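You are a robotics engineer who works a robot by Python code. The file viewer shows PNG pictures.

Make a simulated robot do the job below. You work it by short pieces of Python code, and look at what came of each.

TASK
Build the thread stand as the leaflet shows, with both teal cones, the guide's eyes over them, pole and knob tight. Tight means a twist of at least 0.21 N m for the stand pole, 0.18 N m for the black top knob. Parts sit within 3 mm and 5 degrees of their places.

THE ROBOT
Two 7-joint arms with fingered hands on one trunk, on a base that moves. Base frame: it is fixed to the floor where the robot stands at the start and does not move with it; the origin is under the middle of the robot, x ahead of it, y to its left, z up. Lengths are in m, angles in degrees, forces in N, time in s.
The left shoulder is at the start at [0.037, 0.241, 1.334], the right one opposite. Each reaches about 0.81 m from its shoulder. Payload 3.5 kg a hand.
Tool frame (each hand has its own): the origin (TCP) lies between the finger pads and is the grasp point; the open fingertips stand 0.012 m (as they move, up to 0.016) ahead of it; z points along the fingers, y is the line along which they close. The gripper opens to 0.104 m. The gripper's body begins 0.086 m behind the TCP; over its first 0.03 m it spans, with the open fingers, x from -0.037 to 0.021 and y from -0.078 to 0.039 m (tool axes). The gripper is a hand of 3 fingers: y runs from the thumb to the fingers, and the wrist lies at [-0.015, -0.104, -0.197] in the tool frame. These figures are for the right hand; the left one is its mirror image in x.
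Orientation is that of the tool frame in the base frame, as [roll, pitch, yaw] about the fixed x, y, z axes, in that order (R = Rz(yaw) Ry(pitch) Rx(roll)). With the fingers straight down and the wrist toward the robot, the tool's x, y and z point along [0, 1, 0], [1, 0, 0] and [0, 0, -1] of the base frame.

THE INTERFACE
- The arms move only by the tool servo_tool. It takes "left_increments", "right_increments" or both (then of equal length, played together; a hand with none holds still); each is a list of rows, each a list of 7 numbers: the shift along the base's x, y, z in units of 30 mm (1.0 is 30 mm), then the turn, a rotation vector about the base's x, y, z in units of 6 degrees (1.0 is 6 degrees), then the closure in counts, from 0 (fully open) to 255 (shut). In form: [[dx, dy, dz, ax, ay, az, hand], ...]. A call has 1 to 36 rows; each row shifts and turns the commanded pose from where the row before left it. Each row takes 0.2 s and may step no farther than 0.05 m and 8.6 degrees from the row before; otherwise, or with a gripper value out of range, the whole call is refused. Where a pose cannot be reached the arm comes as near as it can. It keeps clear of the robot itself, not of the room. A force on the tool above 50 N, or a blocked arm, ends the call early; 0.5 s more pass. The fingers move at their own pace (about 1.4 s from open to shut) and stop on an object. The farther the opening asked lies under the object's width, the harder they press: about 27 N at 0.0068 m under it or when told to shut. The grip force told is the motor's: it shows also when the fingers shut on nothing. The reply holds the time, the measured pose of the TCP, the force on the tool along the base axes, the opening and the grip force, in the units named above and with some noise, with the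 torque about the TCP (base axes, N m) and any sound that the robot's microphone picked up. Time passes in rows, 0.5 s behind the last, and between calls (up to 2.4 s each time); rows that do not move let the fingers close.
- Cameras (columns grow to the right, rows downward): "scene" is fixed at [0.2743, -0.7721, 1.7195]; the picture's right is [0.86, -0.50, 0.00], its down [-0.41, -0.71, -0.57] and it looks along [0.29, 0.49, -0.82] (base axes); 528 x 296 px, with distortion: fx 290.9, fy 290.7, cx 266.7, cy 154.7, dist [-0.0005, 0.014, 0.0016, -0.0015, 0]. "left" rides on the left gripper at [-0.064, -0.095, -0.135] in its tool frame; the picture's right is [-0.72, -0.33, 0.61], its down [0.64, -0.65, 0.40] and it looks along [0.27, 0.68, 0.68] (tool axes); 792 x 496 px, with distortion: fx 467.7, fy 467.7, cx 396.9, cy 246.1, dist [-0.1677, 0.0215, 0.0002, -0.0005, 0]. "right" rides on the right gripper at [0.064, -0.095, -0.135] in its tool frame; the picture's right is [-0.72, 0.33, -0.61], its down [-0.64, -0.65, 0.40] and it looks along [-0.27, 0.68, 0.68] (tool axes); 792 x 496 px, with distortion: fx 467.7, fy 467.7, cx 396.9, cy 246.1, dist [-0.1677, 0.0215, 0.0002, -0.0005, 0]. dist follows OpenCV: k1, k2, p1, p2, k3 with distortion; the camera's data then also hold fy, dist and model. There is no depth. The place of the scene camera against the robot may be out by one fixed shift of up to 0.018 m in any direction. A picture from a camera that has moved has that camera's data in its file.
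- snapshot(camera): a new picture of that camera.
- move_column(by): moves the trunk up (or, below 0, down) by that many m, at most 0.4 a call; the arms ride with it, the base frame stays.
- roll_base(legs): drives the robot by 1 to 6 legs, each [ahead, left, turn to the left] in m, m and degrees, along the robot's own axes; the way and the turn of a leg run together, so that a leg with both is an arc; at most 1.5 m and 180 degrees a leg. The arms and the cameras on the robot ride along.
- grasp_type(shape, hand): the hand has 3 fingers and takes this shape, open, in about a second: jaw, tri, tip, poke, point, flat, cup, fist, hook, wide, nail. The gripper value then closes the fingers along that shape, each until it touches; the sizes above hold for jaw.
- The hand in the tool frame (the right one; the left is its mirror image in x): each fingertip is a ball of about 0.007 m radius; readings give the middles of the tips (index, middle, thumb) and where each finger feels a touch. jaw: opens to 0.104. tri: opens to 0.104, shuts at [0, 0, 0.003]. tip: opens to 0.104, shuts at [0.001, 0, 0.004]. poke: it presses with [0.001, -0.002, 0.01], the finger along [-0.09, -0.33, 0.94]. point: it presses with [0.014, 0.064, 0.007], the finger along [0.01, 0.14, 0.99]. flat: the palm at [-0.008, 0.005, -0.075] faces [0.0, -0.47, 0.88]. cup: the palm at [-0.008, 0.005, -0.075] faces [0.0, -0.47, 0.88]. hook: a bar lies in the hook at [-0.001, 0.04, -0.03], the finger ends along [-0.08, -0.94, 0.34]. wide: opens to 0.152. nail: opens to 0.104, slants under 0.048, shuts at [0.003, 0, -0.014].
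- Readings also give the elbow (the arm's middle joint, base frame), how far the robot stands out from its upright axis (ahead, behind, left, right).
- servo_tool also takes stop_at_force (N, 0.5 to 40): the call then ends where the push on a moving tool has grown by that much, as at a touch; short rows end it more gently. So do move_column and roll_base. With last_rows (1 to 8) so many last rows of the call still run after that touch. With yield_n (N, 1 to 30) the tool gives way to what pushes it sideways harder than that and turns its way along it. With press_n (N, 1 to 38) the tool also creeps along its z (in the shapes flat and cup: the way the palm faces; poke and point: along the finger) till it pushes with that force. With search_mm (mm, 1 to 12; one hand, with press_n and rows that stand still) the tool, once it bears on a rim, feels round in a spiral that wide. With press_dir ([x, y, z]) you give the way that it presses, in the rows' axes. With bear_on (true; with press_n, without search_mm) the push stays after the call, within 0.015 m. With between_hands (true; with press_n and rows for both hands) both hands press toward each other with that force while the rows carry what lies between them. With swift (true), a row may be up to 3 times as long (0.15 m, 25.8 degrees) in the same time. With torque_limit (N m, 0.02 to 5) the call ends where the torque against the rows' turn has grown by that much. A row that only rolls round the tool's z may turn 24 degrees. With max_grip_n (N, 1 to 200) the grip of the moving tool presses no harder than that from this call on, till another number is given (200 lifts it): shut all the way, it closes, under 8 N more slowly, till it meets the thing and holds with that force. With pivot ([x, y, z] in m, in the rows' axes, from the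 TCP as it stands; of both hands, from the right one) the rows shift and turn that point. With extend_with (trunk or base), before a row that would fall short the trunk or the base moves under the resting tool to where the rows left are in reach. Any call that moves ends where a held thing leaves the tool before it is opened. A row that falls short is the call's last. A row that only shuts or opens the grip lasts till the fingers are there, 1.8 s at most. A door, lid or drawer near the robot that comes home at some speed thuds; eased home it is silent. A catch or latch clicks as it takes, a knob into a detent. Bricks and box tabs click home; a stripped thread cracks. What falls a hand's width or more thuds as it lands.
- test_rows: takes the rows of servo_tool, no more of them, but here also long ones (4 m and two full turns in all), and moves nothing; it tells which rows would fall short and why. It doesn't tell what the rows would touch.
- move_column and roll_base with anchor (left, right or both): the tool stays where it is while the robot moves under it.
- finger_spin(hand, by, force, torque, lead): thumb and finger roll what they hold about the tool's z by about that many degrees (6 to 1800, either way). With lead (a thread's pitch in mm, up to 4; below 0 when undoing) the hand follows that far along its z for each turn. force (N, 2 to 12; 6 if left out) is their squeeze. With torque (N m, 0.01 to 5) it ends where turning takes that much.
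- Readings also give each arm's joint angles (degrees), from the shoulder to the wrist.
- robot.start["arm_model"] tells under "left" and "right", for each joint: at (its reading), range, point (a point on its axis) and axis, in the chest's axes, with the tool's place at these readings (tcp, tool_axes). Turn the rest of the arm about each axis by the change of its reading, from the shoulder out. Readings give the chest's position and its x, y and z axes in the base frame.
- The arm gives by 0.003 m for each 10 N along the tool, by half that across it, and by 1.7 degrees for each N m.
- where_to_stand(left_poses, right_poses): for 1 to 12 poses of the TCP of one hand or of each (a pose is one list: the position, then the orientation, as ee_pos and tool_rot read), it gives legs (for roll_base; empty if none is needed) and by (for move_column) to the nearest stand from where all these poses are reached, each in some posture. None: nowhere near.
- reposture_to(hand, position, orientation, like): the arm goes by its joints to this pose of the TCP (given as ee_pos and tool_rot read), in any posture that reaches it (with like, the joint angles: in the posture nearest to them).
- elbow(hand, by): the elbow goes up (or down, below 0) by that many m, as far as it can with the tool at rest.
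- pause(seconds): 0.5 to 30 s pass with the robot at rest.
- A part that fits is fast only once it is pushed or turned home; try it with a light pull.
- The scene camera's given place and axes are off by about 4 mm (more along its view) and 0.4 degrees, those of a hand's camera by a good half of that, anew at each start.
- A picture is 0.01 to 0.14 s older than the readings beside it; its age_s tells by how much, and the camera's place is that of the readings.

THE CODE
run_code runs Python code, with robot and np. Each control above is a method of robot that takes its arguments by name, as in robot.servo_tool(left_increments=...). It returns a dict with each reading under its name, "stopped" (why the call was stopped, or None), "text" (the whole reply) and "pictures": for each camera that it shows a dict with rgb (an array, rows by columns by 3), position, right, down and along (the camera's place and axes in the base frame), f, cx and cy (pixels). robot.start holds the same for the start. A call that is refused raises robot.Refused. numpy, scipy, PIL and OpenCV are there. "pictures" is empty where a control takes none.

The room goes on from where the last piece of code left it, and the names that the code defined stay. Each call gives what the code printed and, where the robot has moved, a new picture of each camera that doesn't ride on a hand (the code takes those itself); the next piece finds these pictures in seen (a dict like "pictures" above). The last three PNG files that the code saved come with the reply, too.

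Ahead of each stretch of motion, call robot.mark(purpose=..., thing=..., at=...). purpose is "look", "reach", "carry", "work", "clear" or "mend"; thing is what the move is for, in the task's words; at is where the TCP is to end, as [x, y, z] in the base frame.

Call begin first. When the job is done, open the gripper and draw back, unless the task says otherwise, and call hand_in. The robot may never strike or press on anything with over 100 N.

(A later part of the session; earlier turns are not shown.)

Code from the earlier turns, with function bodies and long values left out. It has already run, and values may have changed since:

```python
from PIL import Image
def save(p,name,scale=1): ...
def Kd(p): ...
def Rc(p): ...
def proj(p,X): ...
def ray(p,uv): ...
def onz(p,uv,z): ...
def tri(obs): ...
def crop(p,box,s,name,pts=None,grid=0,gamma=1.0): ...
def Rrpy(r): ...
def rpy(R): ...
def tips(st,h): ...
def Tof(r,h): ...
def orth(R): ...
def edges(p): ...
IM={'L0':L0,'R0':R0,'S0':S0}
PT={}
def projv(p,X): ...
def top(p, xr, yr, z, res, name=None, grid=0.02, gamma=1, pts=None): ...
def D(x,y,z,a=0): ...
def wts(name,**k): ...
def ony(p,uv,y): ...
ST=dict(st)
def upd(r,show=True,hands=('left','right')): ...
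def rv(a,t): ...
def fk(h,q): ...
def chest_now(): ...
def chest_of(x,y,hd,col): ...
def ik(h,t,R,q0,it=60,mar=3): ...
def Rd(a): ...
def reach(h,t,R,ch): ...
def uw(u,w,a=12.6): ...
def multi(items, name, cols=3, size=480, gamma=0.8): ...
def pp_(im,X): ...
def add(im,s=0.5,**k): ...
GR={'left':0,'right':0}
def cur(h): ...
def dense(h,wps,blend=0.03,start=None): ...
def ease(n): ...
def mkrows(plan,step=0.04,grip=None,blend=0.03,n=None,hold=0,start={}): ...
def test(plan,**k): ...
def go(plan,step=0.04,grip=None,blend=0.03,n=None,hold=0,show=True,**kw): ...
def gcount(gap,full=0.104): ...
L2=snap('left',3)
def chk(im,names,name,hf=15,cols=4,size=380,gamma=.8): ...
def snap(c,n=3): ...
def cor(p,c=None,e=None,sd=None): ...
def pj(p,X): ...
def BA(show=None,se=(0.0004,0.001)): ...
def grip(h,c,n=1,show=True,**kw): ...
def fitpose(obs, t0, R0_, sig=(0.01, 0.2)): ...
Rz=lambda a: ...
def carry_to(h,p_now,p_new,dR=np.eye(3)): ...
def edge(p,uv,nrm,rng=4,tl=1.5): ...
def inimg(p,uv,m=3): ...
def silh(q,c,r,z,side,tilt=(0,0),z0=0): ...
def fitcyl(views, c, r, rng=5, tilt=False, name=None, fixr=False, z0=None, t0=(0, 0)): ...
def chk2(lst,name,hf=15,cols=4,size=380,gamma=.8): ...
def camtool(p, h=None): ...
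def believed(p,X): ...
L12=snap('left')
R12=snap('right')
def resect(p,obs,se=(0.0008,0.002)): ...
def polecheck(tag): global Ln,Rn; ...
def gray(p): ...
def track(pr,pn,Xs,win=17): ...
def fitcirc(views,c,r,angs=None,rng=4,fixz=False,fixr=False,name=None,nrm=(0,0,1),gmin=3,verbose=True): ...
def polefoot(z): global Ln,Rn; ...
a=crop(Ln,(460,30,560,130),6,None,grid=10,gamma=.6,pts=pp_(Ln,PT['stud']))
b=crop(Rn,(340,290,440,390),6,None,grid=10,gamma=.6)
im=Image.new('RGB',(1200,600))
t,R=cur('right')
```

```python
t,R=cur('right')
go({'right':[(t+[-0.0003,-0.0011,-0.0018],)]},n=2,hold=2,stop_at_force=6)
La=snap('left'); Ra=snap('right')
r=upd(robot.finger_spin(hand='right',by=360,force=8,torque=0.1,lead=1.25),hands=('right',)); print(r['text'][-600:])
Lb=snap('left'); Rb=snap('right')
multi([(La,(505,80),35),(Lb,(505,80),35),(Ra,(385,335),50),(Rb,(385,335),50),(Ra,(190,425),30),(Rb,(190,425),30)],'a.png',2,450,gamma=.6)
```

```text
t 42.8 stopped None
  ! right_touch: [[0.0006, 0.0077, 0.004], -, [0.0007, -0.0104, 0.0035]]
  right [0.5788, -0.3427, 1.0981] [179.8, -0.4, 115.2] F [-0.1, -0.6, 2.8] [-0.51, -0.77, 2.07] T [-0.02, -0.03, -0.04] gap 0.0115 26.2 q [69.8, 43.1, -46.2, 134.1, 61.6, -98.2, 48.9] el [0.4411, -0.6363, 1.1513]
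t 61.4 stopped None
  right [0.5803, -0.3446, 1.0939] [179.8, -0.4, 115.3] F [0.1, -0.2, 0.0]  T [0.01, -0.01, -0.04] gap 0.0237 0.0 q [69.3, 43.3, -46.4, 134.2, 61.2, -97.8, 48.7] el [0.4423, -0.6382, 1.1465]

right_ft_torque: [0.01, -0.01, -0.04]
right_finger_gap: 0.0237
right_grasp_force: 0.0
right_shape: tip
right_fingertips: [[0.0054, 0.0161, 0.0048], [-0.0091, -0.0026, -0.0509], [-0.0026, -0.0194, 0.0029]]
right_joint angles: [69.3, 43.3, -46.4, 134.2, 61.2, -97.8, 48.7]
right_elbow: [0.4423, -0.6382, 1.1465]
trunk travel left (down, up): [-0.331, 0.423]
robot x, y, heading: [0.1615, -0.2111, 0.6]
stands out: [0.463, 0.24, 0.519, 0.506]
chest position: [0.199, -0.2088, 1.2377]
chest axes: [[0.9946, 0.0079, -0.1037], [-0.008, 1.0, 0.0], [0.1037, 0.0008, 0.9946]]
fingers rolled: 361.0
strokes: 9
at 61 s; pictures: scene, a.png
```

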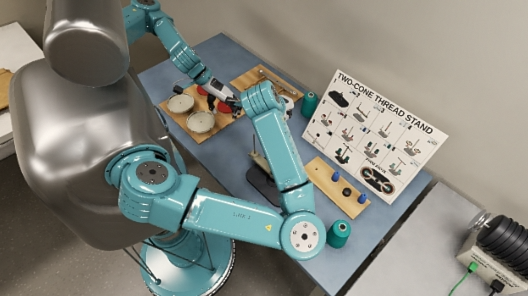

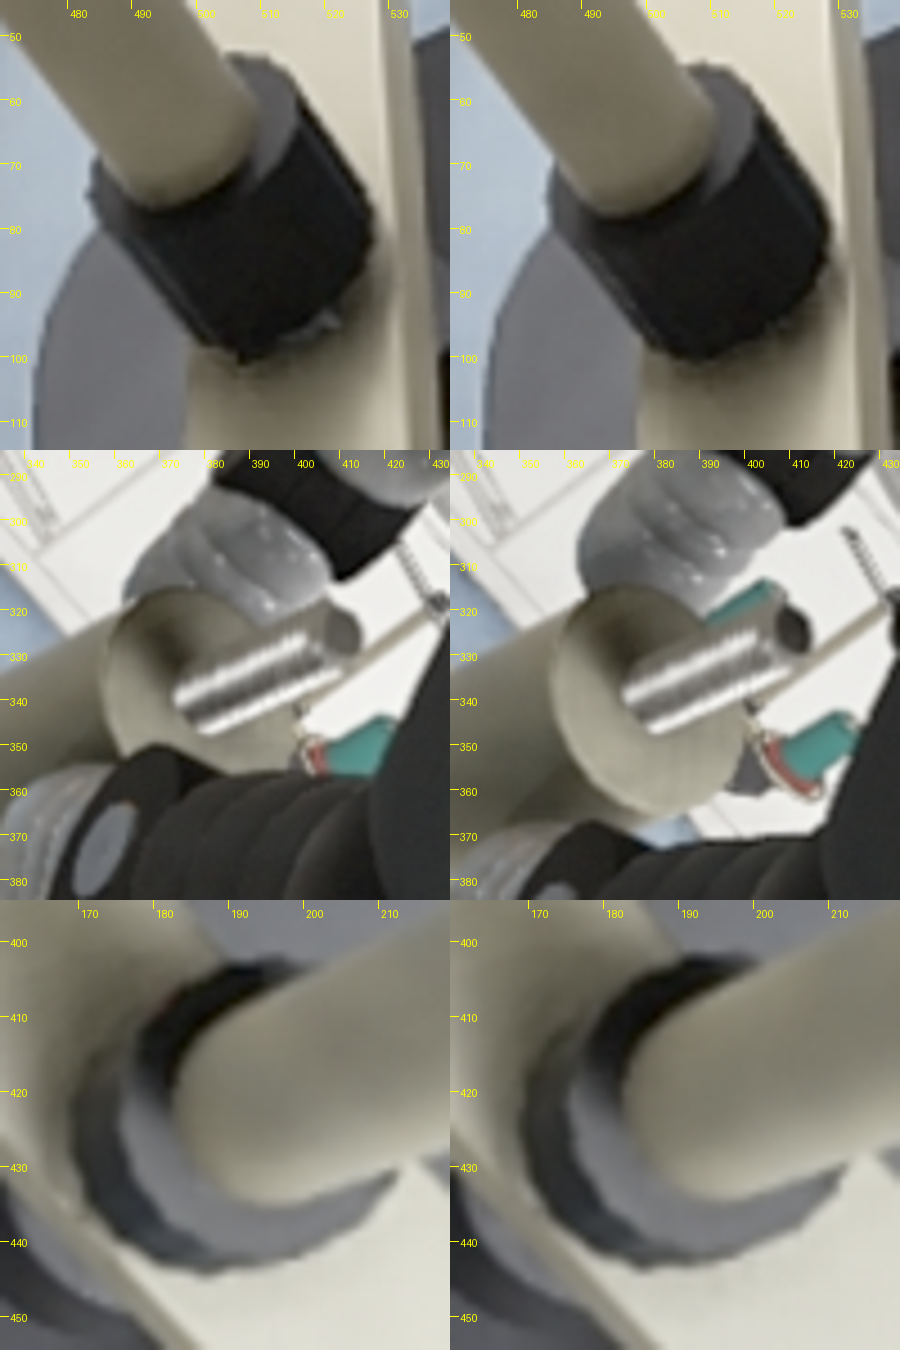

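```python
def colz(p,z):
    p['e']=Ln['e']
    q=cor(p); best=None
    x=fitcirc([(p,np.arange(45,200,6))],[0.5767,-0.3438,z],.0091,fixr=True,fixz=True,rng=4,verbose=False)
    uv=pj(q,x[:3]); v=ray(q,uv)[0]; o=q['position']; s=np.linalg.lstsq(v[:2,None],np.array([0.5767,-0.3438])-o[:2],rcond=None)[0]
    return o+v*s
print(colz(La,.8735),colz(Lb,.872))
r=upd(robot.finger_spin(hand='right',by=1200,force=8,torque=0.1,lead=1.25),hands=('right',)); print(r['text'][-200:])
Lc=snap('left'); Rc_=snap('right')
print(colz(Lc,.868))
multi([(Lb,(505,80),35),(Lc,(505,80),35),(Rb,(385,335),50),(Rc_,(385,335),50),(Lb,(540,130),130),(Lc,(540,130),130)],'a.png',2,450,gamma=.6)
```

```text
[ 0.577  -0.3436  0.8748] [ 0.5768 -0.3438  0.873 ]
t 122.9 stopped None
  right [0.5801, -0.3425, 1.0917] [179.9, -0.3, 115.3] F [0.0, 0.6, -0.1] [-0.8, -0.81, 0.14] T [-0.02, 0.0, -0.01] gap 0.0191 0.1 q [68.9, 43.3, -46.7, 134.4, 60.6, -97.7, 48.8] el [0.4402, -0.6401, 1.1465]
s out: [0.463, 0.24, 0.519, 0.506]
chest position: [0.1989, -0.2087, 1.2377]
chest axes: [[0.9946, 0.008, -0.1036], [-0.008, 1.0, -0.0001], [0.1036, 0.0009, 0.9946]]
fingers rolled: 1140.0
strokes: 30
[ 0.5768 -0.3437  0.8695]
at 123 s; pictures: scene, a.png
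```

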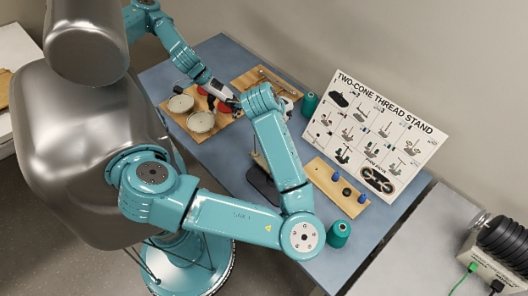

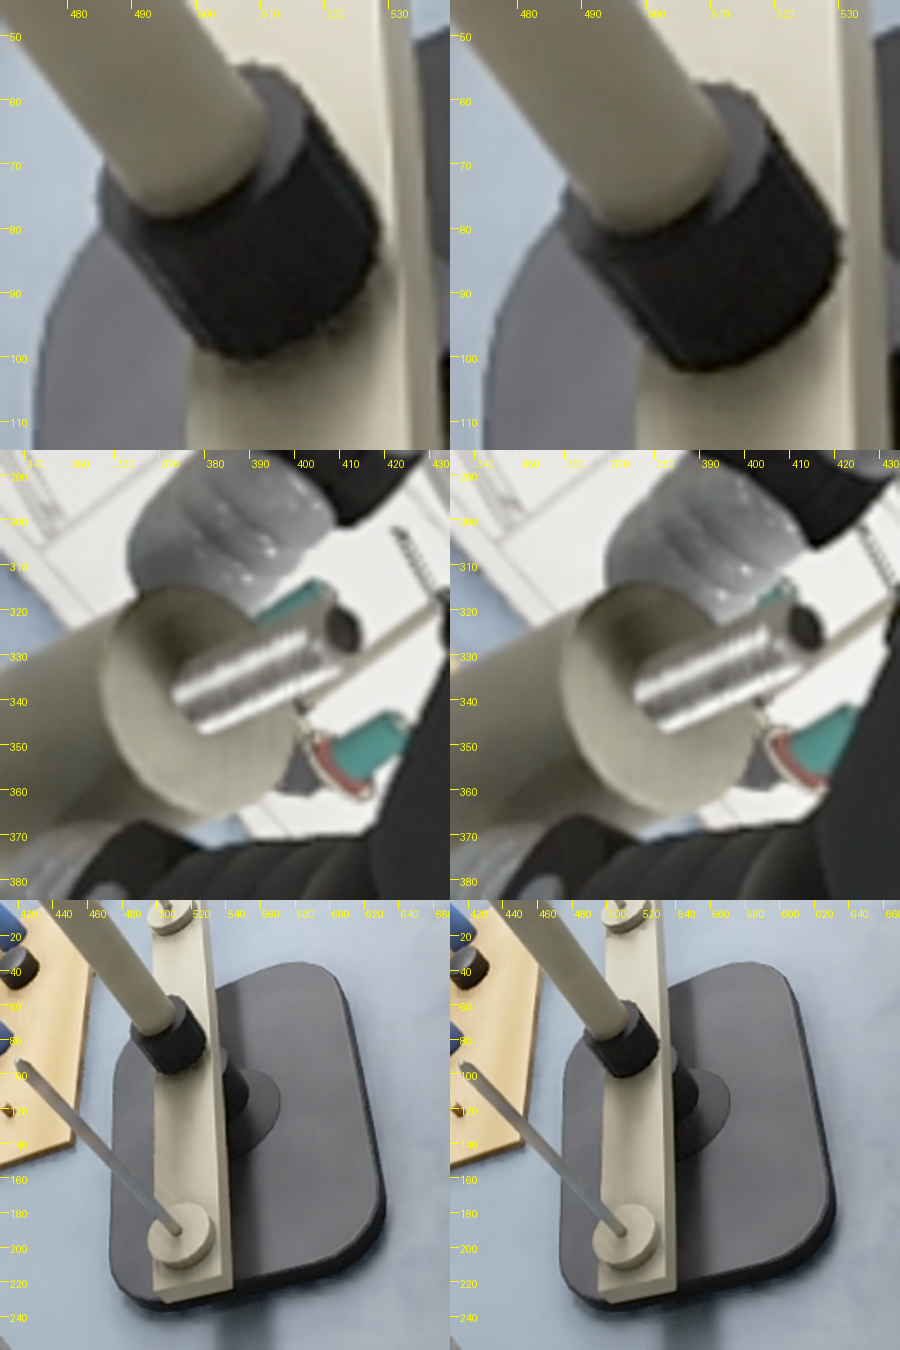

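```python
print([k for k in r if k not in robot.start])
r=upd(robot.finger_spin(hand='right',by=360,force=10,torque=0.3,lead=1.25),hands=('right',)); print(r['text'][-400:])
Ld=snap('left'); Rd_=snap('right')
print(colz(Ld,.868))
multi([(Lc,(505,80),35),(Ld,(505,80),35),(Rc_,(385,335),50),(Rd_,(385,335),50),(Lc,(540,130),130),(Ld,(540,130),130)],'a.png',2,450,gamma=.6)
```

```text
['left_mean force', 'right_mean force', 'fingers rolled', 'strokes']
t 178.8 stopped it turns too hard, or the strokes slip, at about 0.16 N m
  right [0.5857, -0.3551, 1.0909] [179.4, -0.7, 139.1] F [0.2, 1.1, -1.3] [0.3, 0.1, 0.14] T [-0.01, -0.02, 0.03] gap 0.0239 0.0 q [115.6, 58.8, -101.7, 126.6, 88.2, -52.5, 22.8] el [0.3953, -0.6899, 1.2912]
2.8]
right_elbow: [0.3953, -0.6899, 1.2912]
trunk travel left (down, up): [-0.331, 0.423]
robot x, y, heading: [0.1615, -0.2111, 0.6]
stands out: [0.467, 0.24, 0.519, 0.549]
chest position: [0.199, -0.2088, 1.2377]
chest axes: [[0.9946, 0.0079, -0.1037], [-0.008, 1.0, 0.0], [0.1037, 0.0008, 0.9946]]
fingers rolled: 309.0
strokes: 8
stopped: it turns too hard, or the strokes slip, at about 0.16 N m
[ 0.5748 -0.3451  0.8679]
at 179 s; pictures: scene, a.png
```

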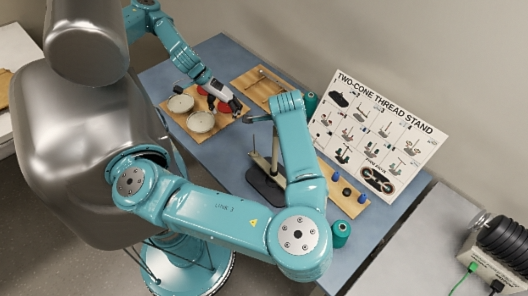

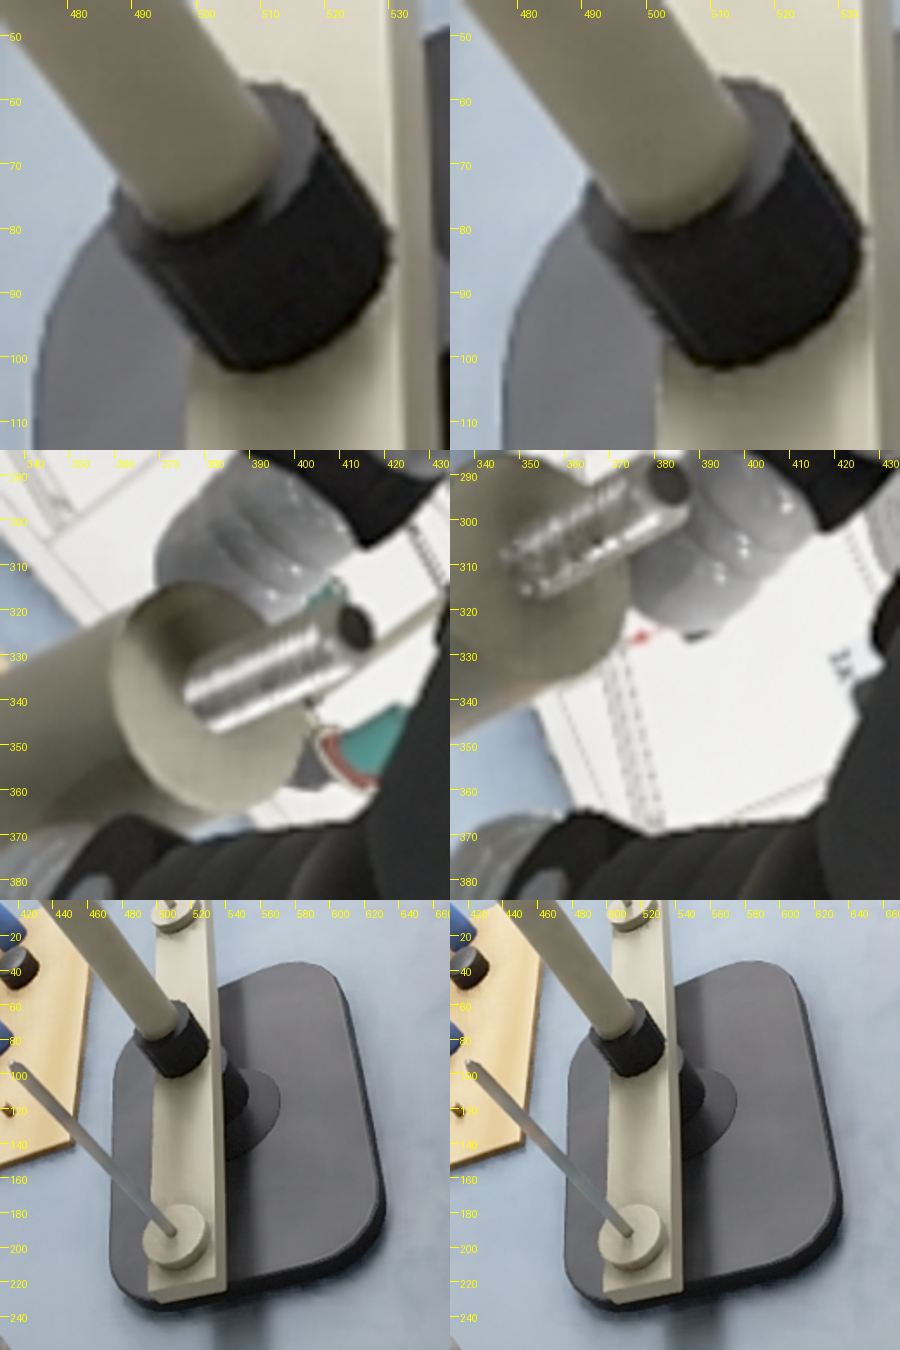

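```python
robot.mark(purpose='work',thing='stand pole',at=[0.575,-0.344,1.07])
r=upd(robot.grasp_type(shape='tri',hand='right'),hands=('right',)); print(r['right_fingertips']); GR['right']=0
R14=snap('right'); L14=snap('left'); IM.update(R14=R14,L14=L14)
track(L12,L14,['C1','C2','blue1','knob'])
crop(R14,(0,0,792,496),1.8,'a.png',grid=50,pts=pp_('R14',[PT[n] for n in('C1','C2','blue1','blue2','knob','LL','spL','spR')]))
crop(L14,(350,0,650,260),4,'b.png',grid=20,pts=pp_('L14',[PT['stud'],PT['spR'],PT['spL']]))
```

```text
t 179.7 stopped None
  right [0.5857, -0.3551, 1.0909] [179.4, -0.7, 139.1] F [0.2, -0.2, -1.0]  T [0.01, -0.01, 0.0] gap 0.0936 0.0 q [115.6, 58.8, -101.7, 126.6, 88.2, -52.5, 22.8] el [0.3953, -0.6899, 1.2912]
[[0.0078, 0.0529, 0.0057], [-0.0091, 0.0511, 0.0049], [0.0, -0.0578, 0.002]]
track [[-1.100000023841858, -0.6000000238418579], [-1.2000000476837158, -0.699999988079071], [-0.8999999761581421, -0.6000000238418579], [-0.800000011920929, -0.5]] [2.3 4.6 2.5 2.3]
resect [-0.3  0.2 -0.4] [0.05 0.08 0.  ] [ 0.1  0.1  0.2  0.1 -0.   0.  -0.1 -0.1]
at 180 s; pictures: scene, a.png, b.png
```

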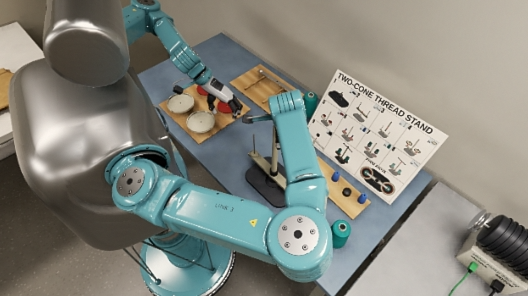

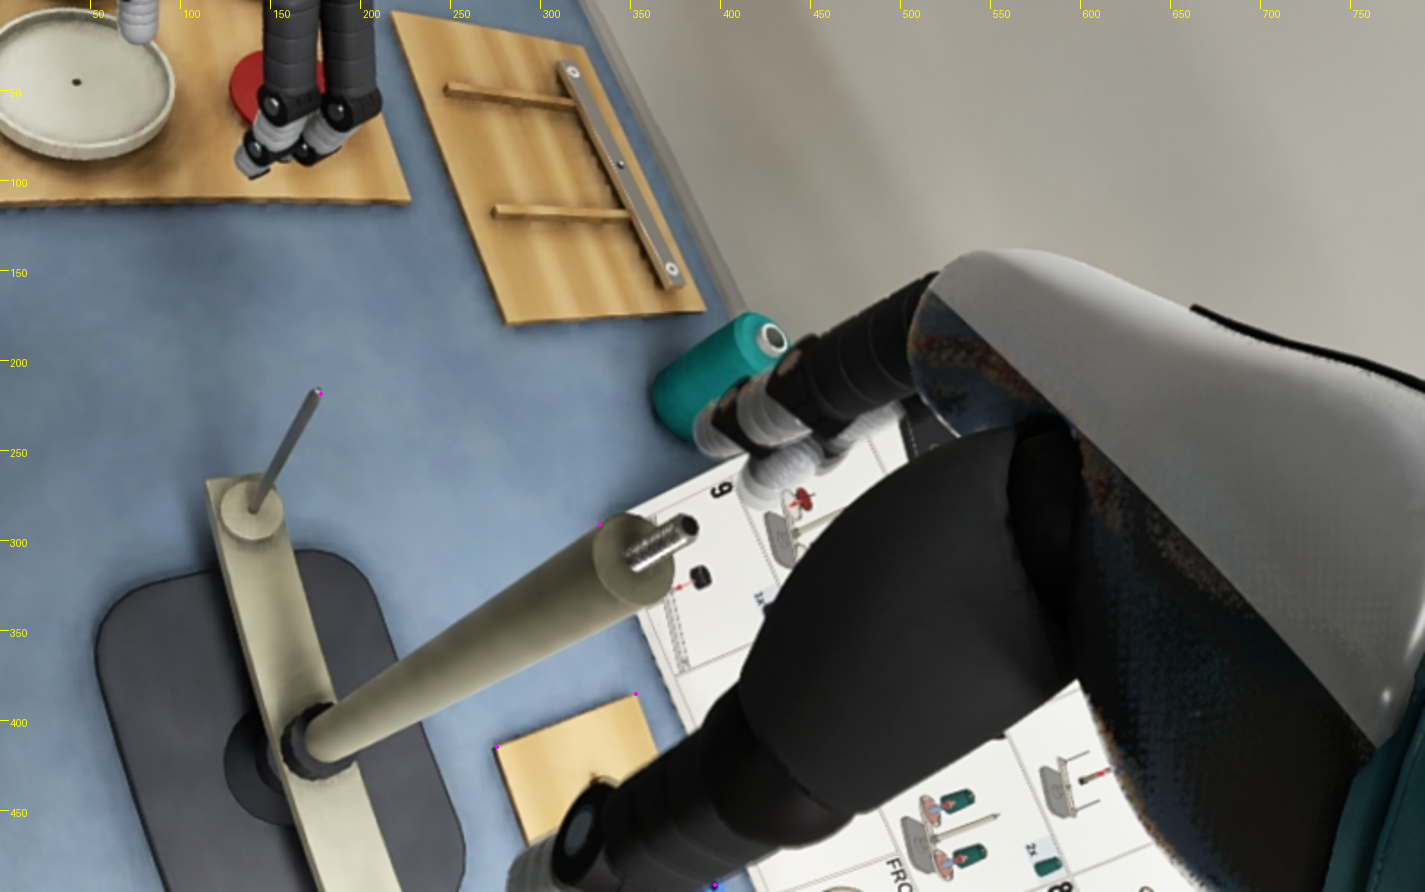

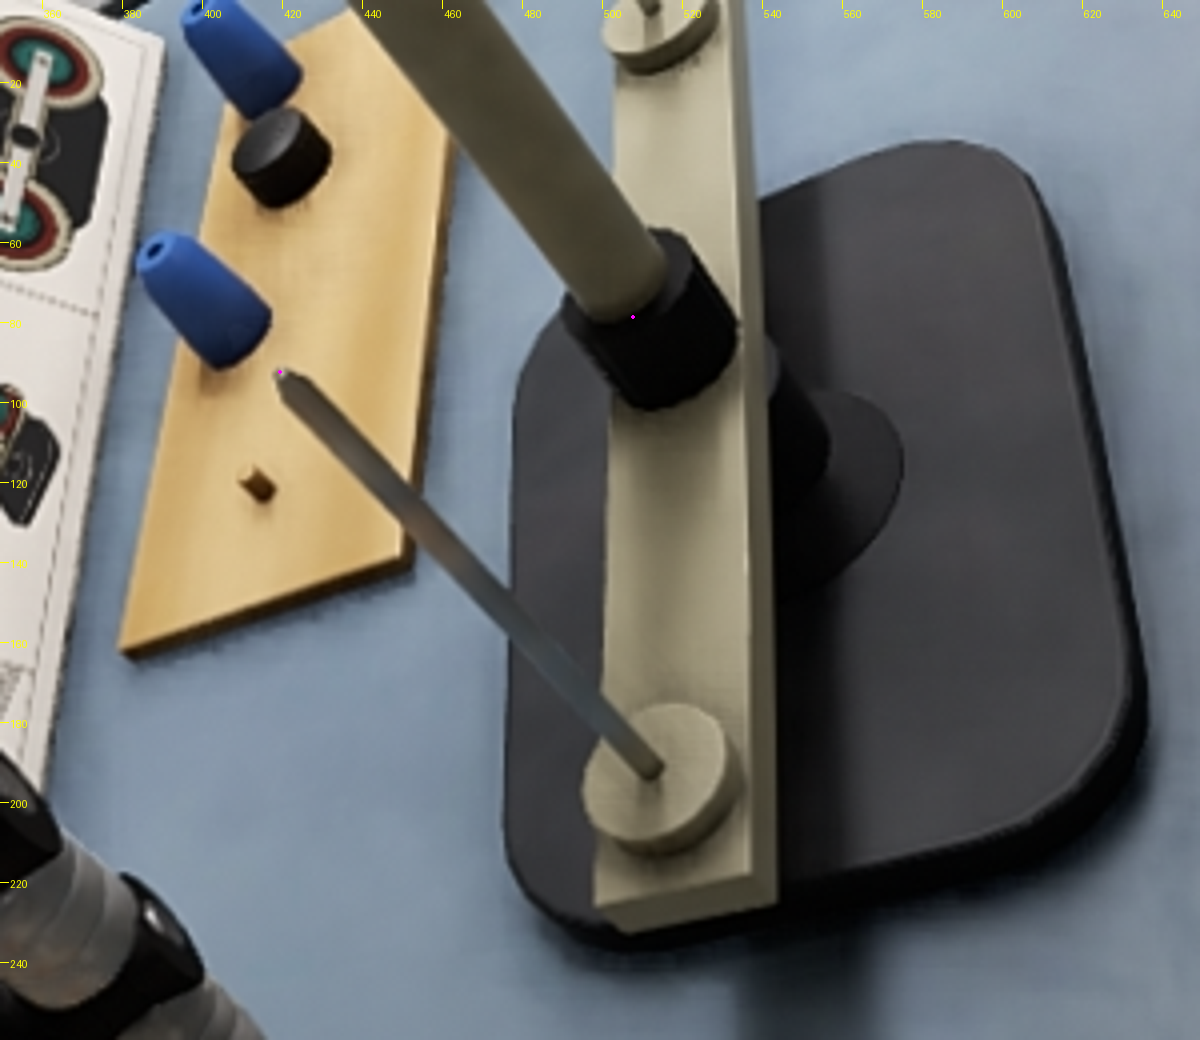

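```python
R14['e']=np.zeros(6)
X=onz(cor(R14),(351.8,310.8),1.097); print(X)
c=fitcirc([(R14,np.r_[np.arange(-150,-40,8),np.arange(30,130,8)])],X,.009,name='a.png',rng=4,fixz=True)
t,R=cur('right'); print('tool',R.T@(c[:3]-t))
x=fitcyl([(R14,np.arange(.89,1.085,.008))],c,.009,rng=6,fixr=True)
PA=np.array([c[0],c[1],1.072])
test({'right':[(PA,Rd(50)),(PA,Rd(10))]})
```

```text
[ 0.5722 -0.3441  1.097 ]
circle [ 0.5724 -0.3439  1.097 ] r 0.0096 n 27 med 0.28
tool [ 0.0175 -0.0002 -0.0059]
cyl at z=0.986 [ 0.5689 -0.3452] r 0.0090 tilt [0. 0.] n 50 med res 0.42
every row is in reach
right fingertips at the last pose, as now bent (base frame): [[0.624, -0.325, 1.069], [0.632, -0.341, 1.069], [0.514, -0.353, 1.071]]
at 182 s; pictures: scene, a.png
```

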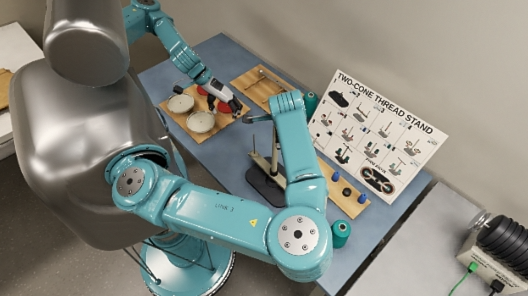

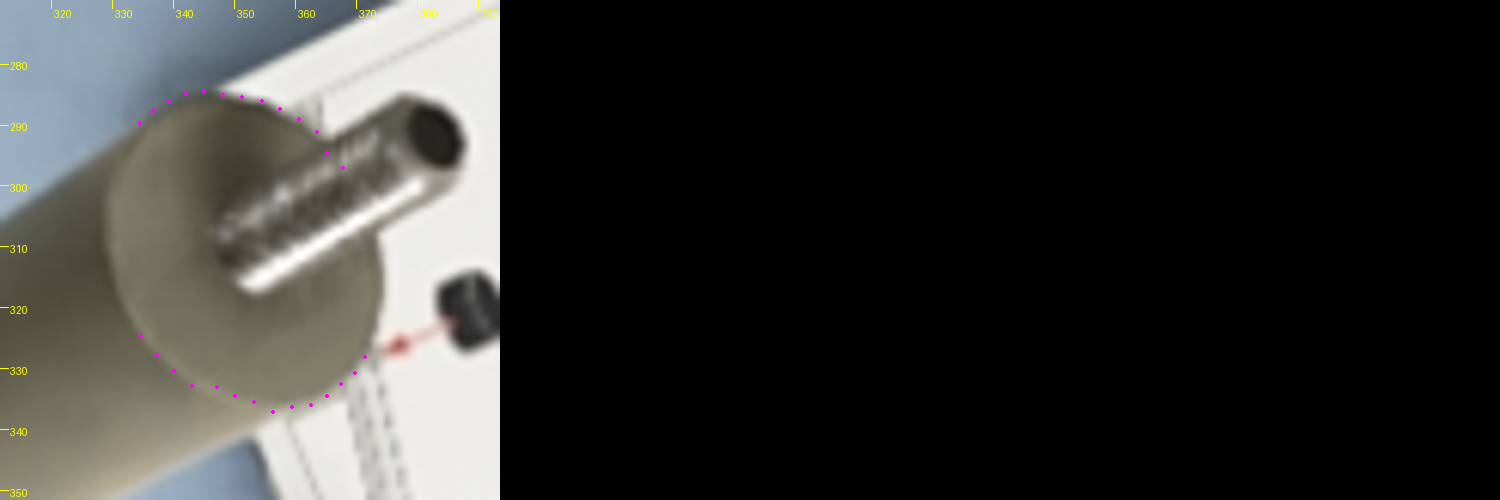

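```python
PA=np.array([0.5742,-0.3438,1.070])
go({'right':[(PA+[0,0,0.014],Rd(50)),(PA,Rd(50))]},n=5,blend=0.005,grip={'right':gcount(0.04)})
R15=snap('right'); R15['e']=np.zeros(6)
t,R=cur('right'); uv=pp_(R15,np.r_[t[:2],1.096])
X=fitcirc([(R15,np.arange(-180,180,10))],np.r_[t[:2],1.096],.0091,rng=6,fixz=True,name='a.png'); print('tool',R.T@(X[:3]-t), ST['right_fingertips'])
```

```text
t 186.0 stopped None
  right [0.5744, -0.3421, 1.0693] [179.8, -0.2, 139.7] F [0.0, 1.1, -0.4]  T [-0.01, -0.03, 0.02] gap 0.0412 0.1 q [113.3, 57.6, -102.9, 129.8, 81.9, -51.5, 28.1] el [0.4007, -0.69, 1.2847]
circle [ 0.5721 -0.3433  1.096 ] r 0.0094 n 27 med 0.38
tool [ 0.0011 -0.0023 -0.0267] [[0.0088, 0.027, 0.0039], [-0.0091, 0.0279, 0.0045], [0.0008, -0.0271, 0.0031]]
at 186 s; pictures: scene, a.png
```

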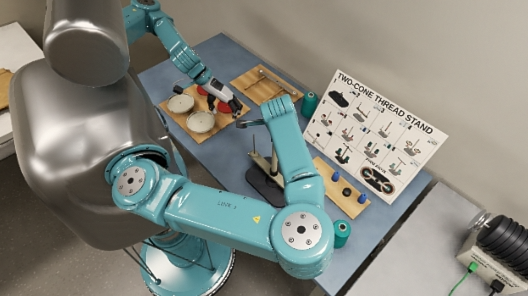

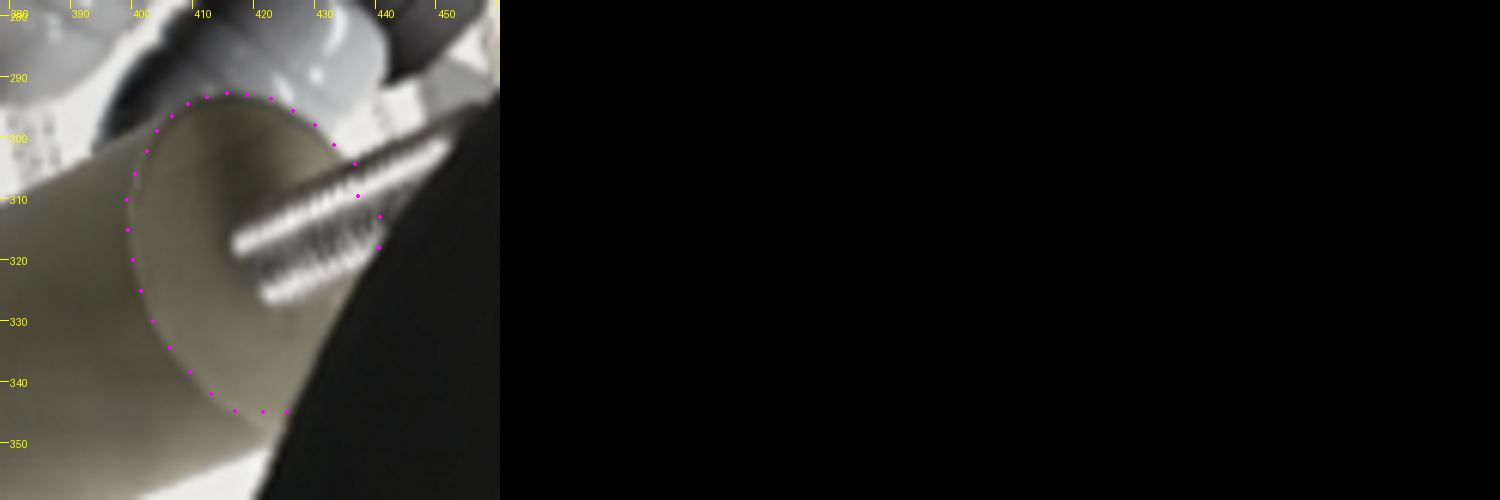

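```python
d=R@np.array([0.0005,-0.002,0])
GR['right']=255
r=upd(robot.servo_tool(right_increments=[[*map(float,d/0.03),0,0,0,gcount(0.03)],[0,0,0,0,0,0,255],[0,0,0,0,0,0,255],[0,0,0,0,0,0,255]],max_grip_n=200),hands=('right',))
print(r['right_fingertips'],[l for l in r['text'].split('\n') if 'allow' in l])
```

```text
t 187.9 stopped None
  ! right_touch: [[0.0061, 0.0075, 0.0039], [-0.0063, 0.009, 0.0043], [-0.0013, -0.0084, 0.0027]]
  right [0.5727, -0.3433, 1.0706] [179.7, -0.2, 139.7] F [-0.1, 0.4, 0.5] [-0.3, 0.84, -0.14] T [0.05, -0.01, -0.03] gap 0.0112 19.1 q [113.4, 58.0, -102.8, 130.3, 81.9, -51.6, 28.2] el [0.3988, -0.6885, 1.2867]
[[0.0087, 0.0104, 0.0042], [-0.009, 0.0131, 0.0042], [-0.0008, -0.0131, 0.0022]] ["right joints allow a turn about the tool's z of: [170.0, -200.0]"]
at 188 s; pictures: scene
```

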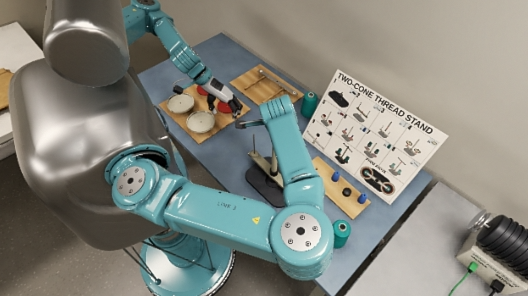

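```python
def twist(h,deg,per=2.0,lim=0.3,hold=2,pivot=None,**kw):
    n=int(np.ceil(abs(deg)/per)); rows=[[0,0,0,0,0,float(deg/n/6),float(GR[h])]]*n+[[0,0,0,0,0,0,float(GR[h])]]*hold
    if pivot is not None: kw['pivot']=list(map(float,pivot))
    return upd(robot.servo_tool(**{h+'_increments':rows},torque_limit=lim,**kw),hands=(h,))
La=snap('left'); Ra=snap('right')
r=twist('right',-16,lim=0.3); print(r['right_fingertips'])
Lb=snap('left'); Rb=snap('right')
multi([(La,(508,80),30),(Lb,(508,80),30),(Ra,(190,425),30),(Rb,(190,425),30),(La,(540,130),130),(Lb,(540,130),130)],'a.png',2,450,gamma=.5)
```

```text
t 190.0 stopped None
  ! right_touch: [[0.0068, 0.0074, 0.0035], [-0.006, 0.0103, 0.0044], [-0.0019, -0.0079, 0.0022]]
  right [0.5726, -0.3429, 1.0705] [180.0, -0.3, 123.9] F [-1.9, 1.1, 0.2] [-2.32, 0.92, 0.4] T [0.04, -0.01, 0.11] gap 0.0087 26.6 q [114.5, 55.5, -103.7, 134.7, 69.6, -58.8, 53.8] el [0.4085, -0.6758, 1.2907]
[[0.0111, 0.0088, 0.0033], [-0.009, 0.0131, 0.0042], [-0.002, -0.0119, 0.0019]]
at 190 s; pictures: scene, a.png
```

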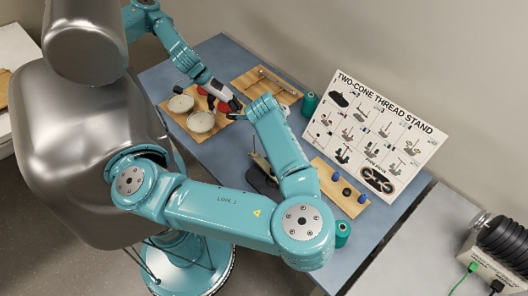

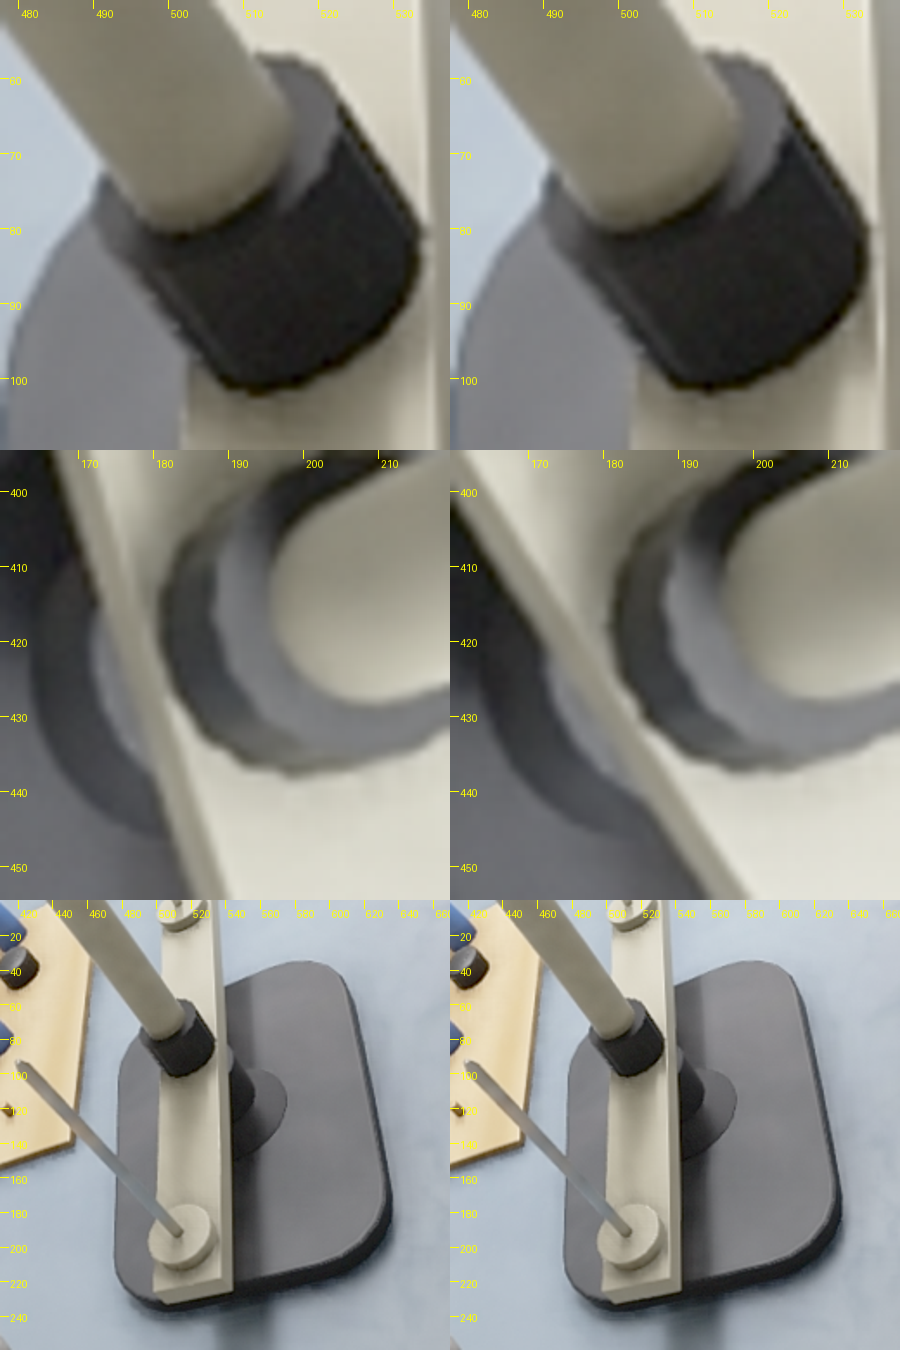

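```python
r=twist('right',-16,lim=0.2); print(r['right_fingertips'])
Lc=snap('left'); Rc2=snap('right')
multi([(Lb,(508,80),30),(Lc,(508,80),30),(Rb,(390,330),80),(Rc2,(390,330),80),(Lb,(540,130),130),(Lc,(540,130),130)],'a.png',2,450,gamma=.5)
```

```text
t 193.3 stopped None
  ! right_touch: [[0.005, 0.0095, 0.0043], [-0.0063, 0.0105, 0.0048], [-0.0017, -0.0063, 0.0024]]
  right [0.5716, -0.3422, 1.0727] [179.8, -0.3, 108.5] F [-1.2, 3.5, -0.2] [-1.23, 3.79, 0.42] T [0.06, -0.02, 0.32] gap 0.0091 27.4 q [114.2, 51.1, -102.5, 137.7, 62.9, -70.2, 75.7] el [0.4247, -0.6635, 1.2958]
[[0.0068, 0.0108, 0.0035], [-0.009, 0.0131, 0.0042], [-0.0026, -0.0121, 0.0022]]
at 193 s; pictures: scene, a.png
```

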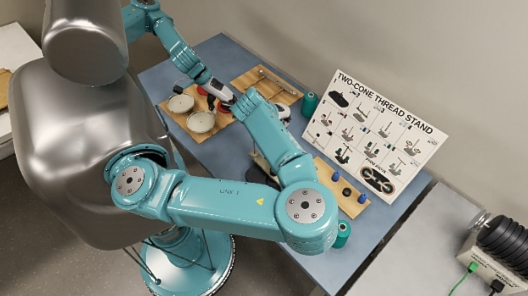

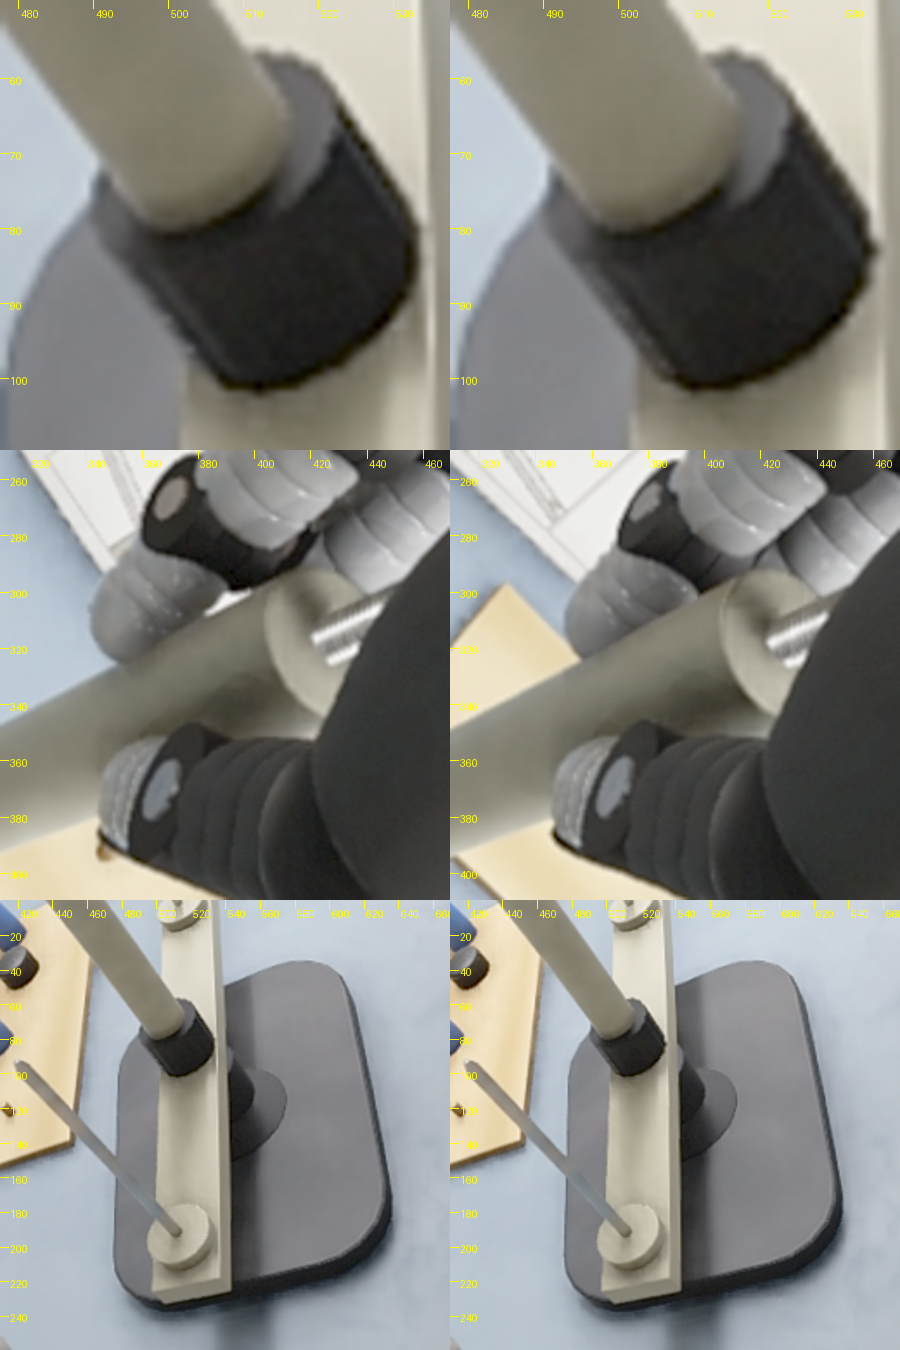

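```python
for i in range(2): r=upd(robot.pause(seconds=0.5),hands=('right',))
add('R14',C1=(352.6,385.3),C2=(275.3,414.6))
chk2([('R14',['dish1','A','B','eye1','eye2','ghole','C1','C2','cone1'])],'a.png',hf=15)
crop(R14,(0,0,130,120),9,'b.png',grid=10)
crop(L2,(600,380,792,496),7,'c.png',grid=10)
```

```text
t 193.8 stopped None
  ! right_touch: [-, [-0.0087, 0.0043, 0.0023], [0.0051, -0.006, -0.0234]]
  right [0.5737, -0.3395, 1.0719] [179.5, -0.2, 108.0] F [6.0, 10.2, 0.9] [3.38, 8.94, 0.13] T [-0.06, -0.15, 0.06] gap 0.0075 26.6 q [114.1, 50.7, -102.5, 137.5, 62.5, -70.4, 76.3] el [0.4288, -0.6621, 1.2968]
t 194.3 stopped None
  ! right_touch: [-, [-0.0066, 0.0037, 0.0033], [0.0058, -0.0058, -0.0233]]
  right [0.5745, -0.3403, 1.0708] [179.3, 0.0, 107.9] F [6.1, 9.8, -0.4] [5.85, 10.35, -0.19] T [-0.11, -0.19, 0.05] gap 0.0049 27.0 q [114.2, 50.5, -102.5, 137.5, 62.2, -70.7, 76.4] el [0.4266, -0.6625, 1.298]
0 R14 dish1 [43.9 46.1]
1 R14 A [281.6 178.7]
2 R14 B [228.4 111.3]
3 R14 eye1 [372.9 149.2]
4 R14 eye2 [318.4  39.8]
5 R14 ghole [344.3  91.7]
6 R14 C1 [353.1 385.2]
7 R14 C2 [275.5 414.7]
8 R14 cone1 [429.7 187.1]
at 194 s; pictures: scene, a.png, b.png, c.png
```

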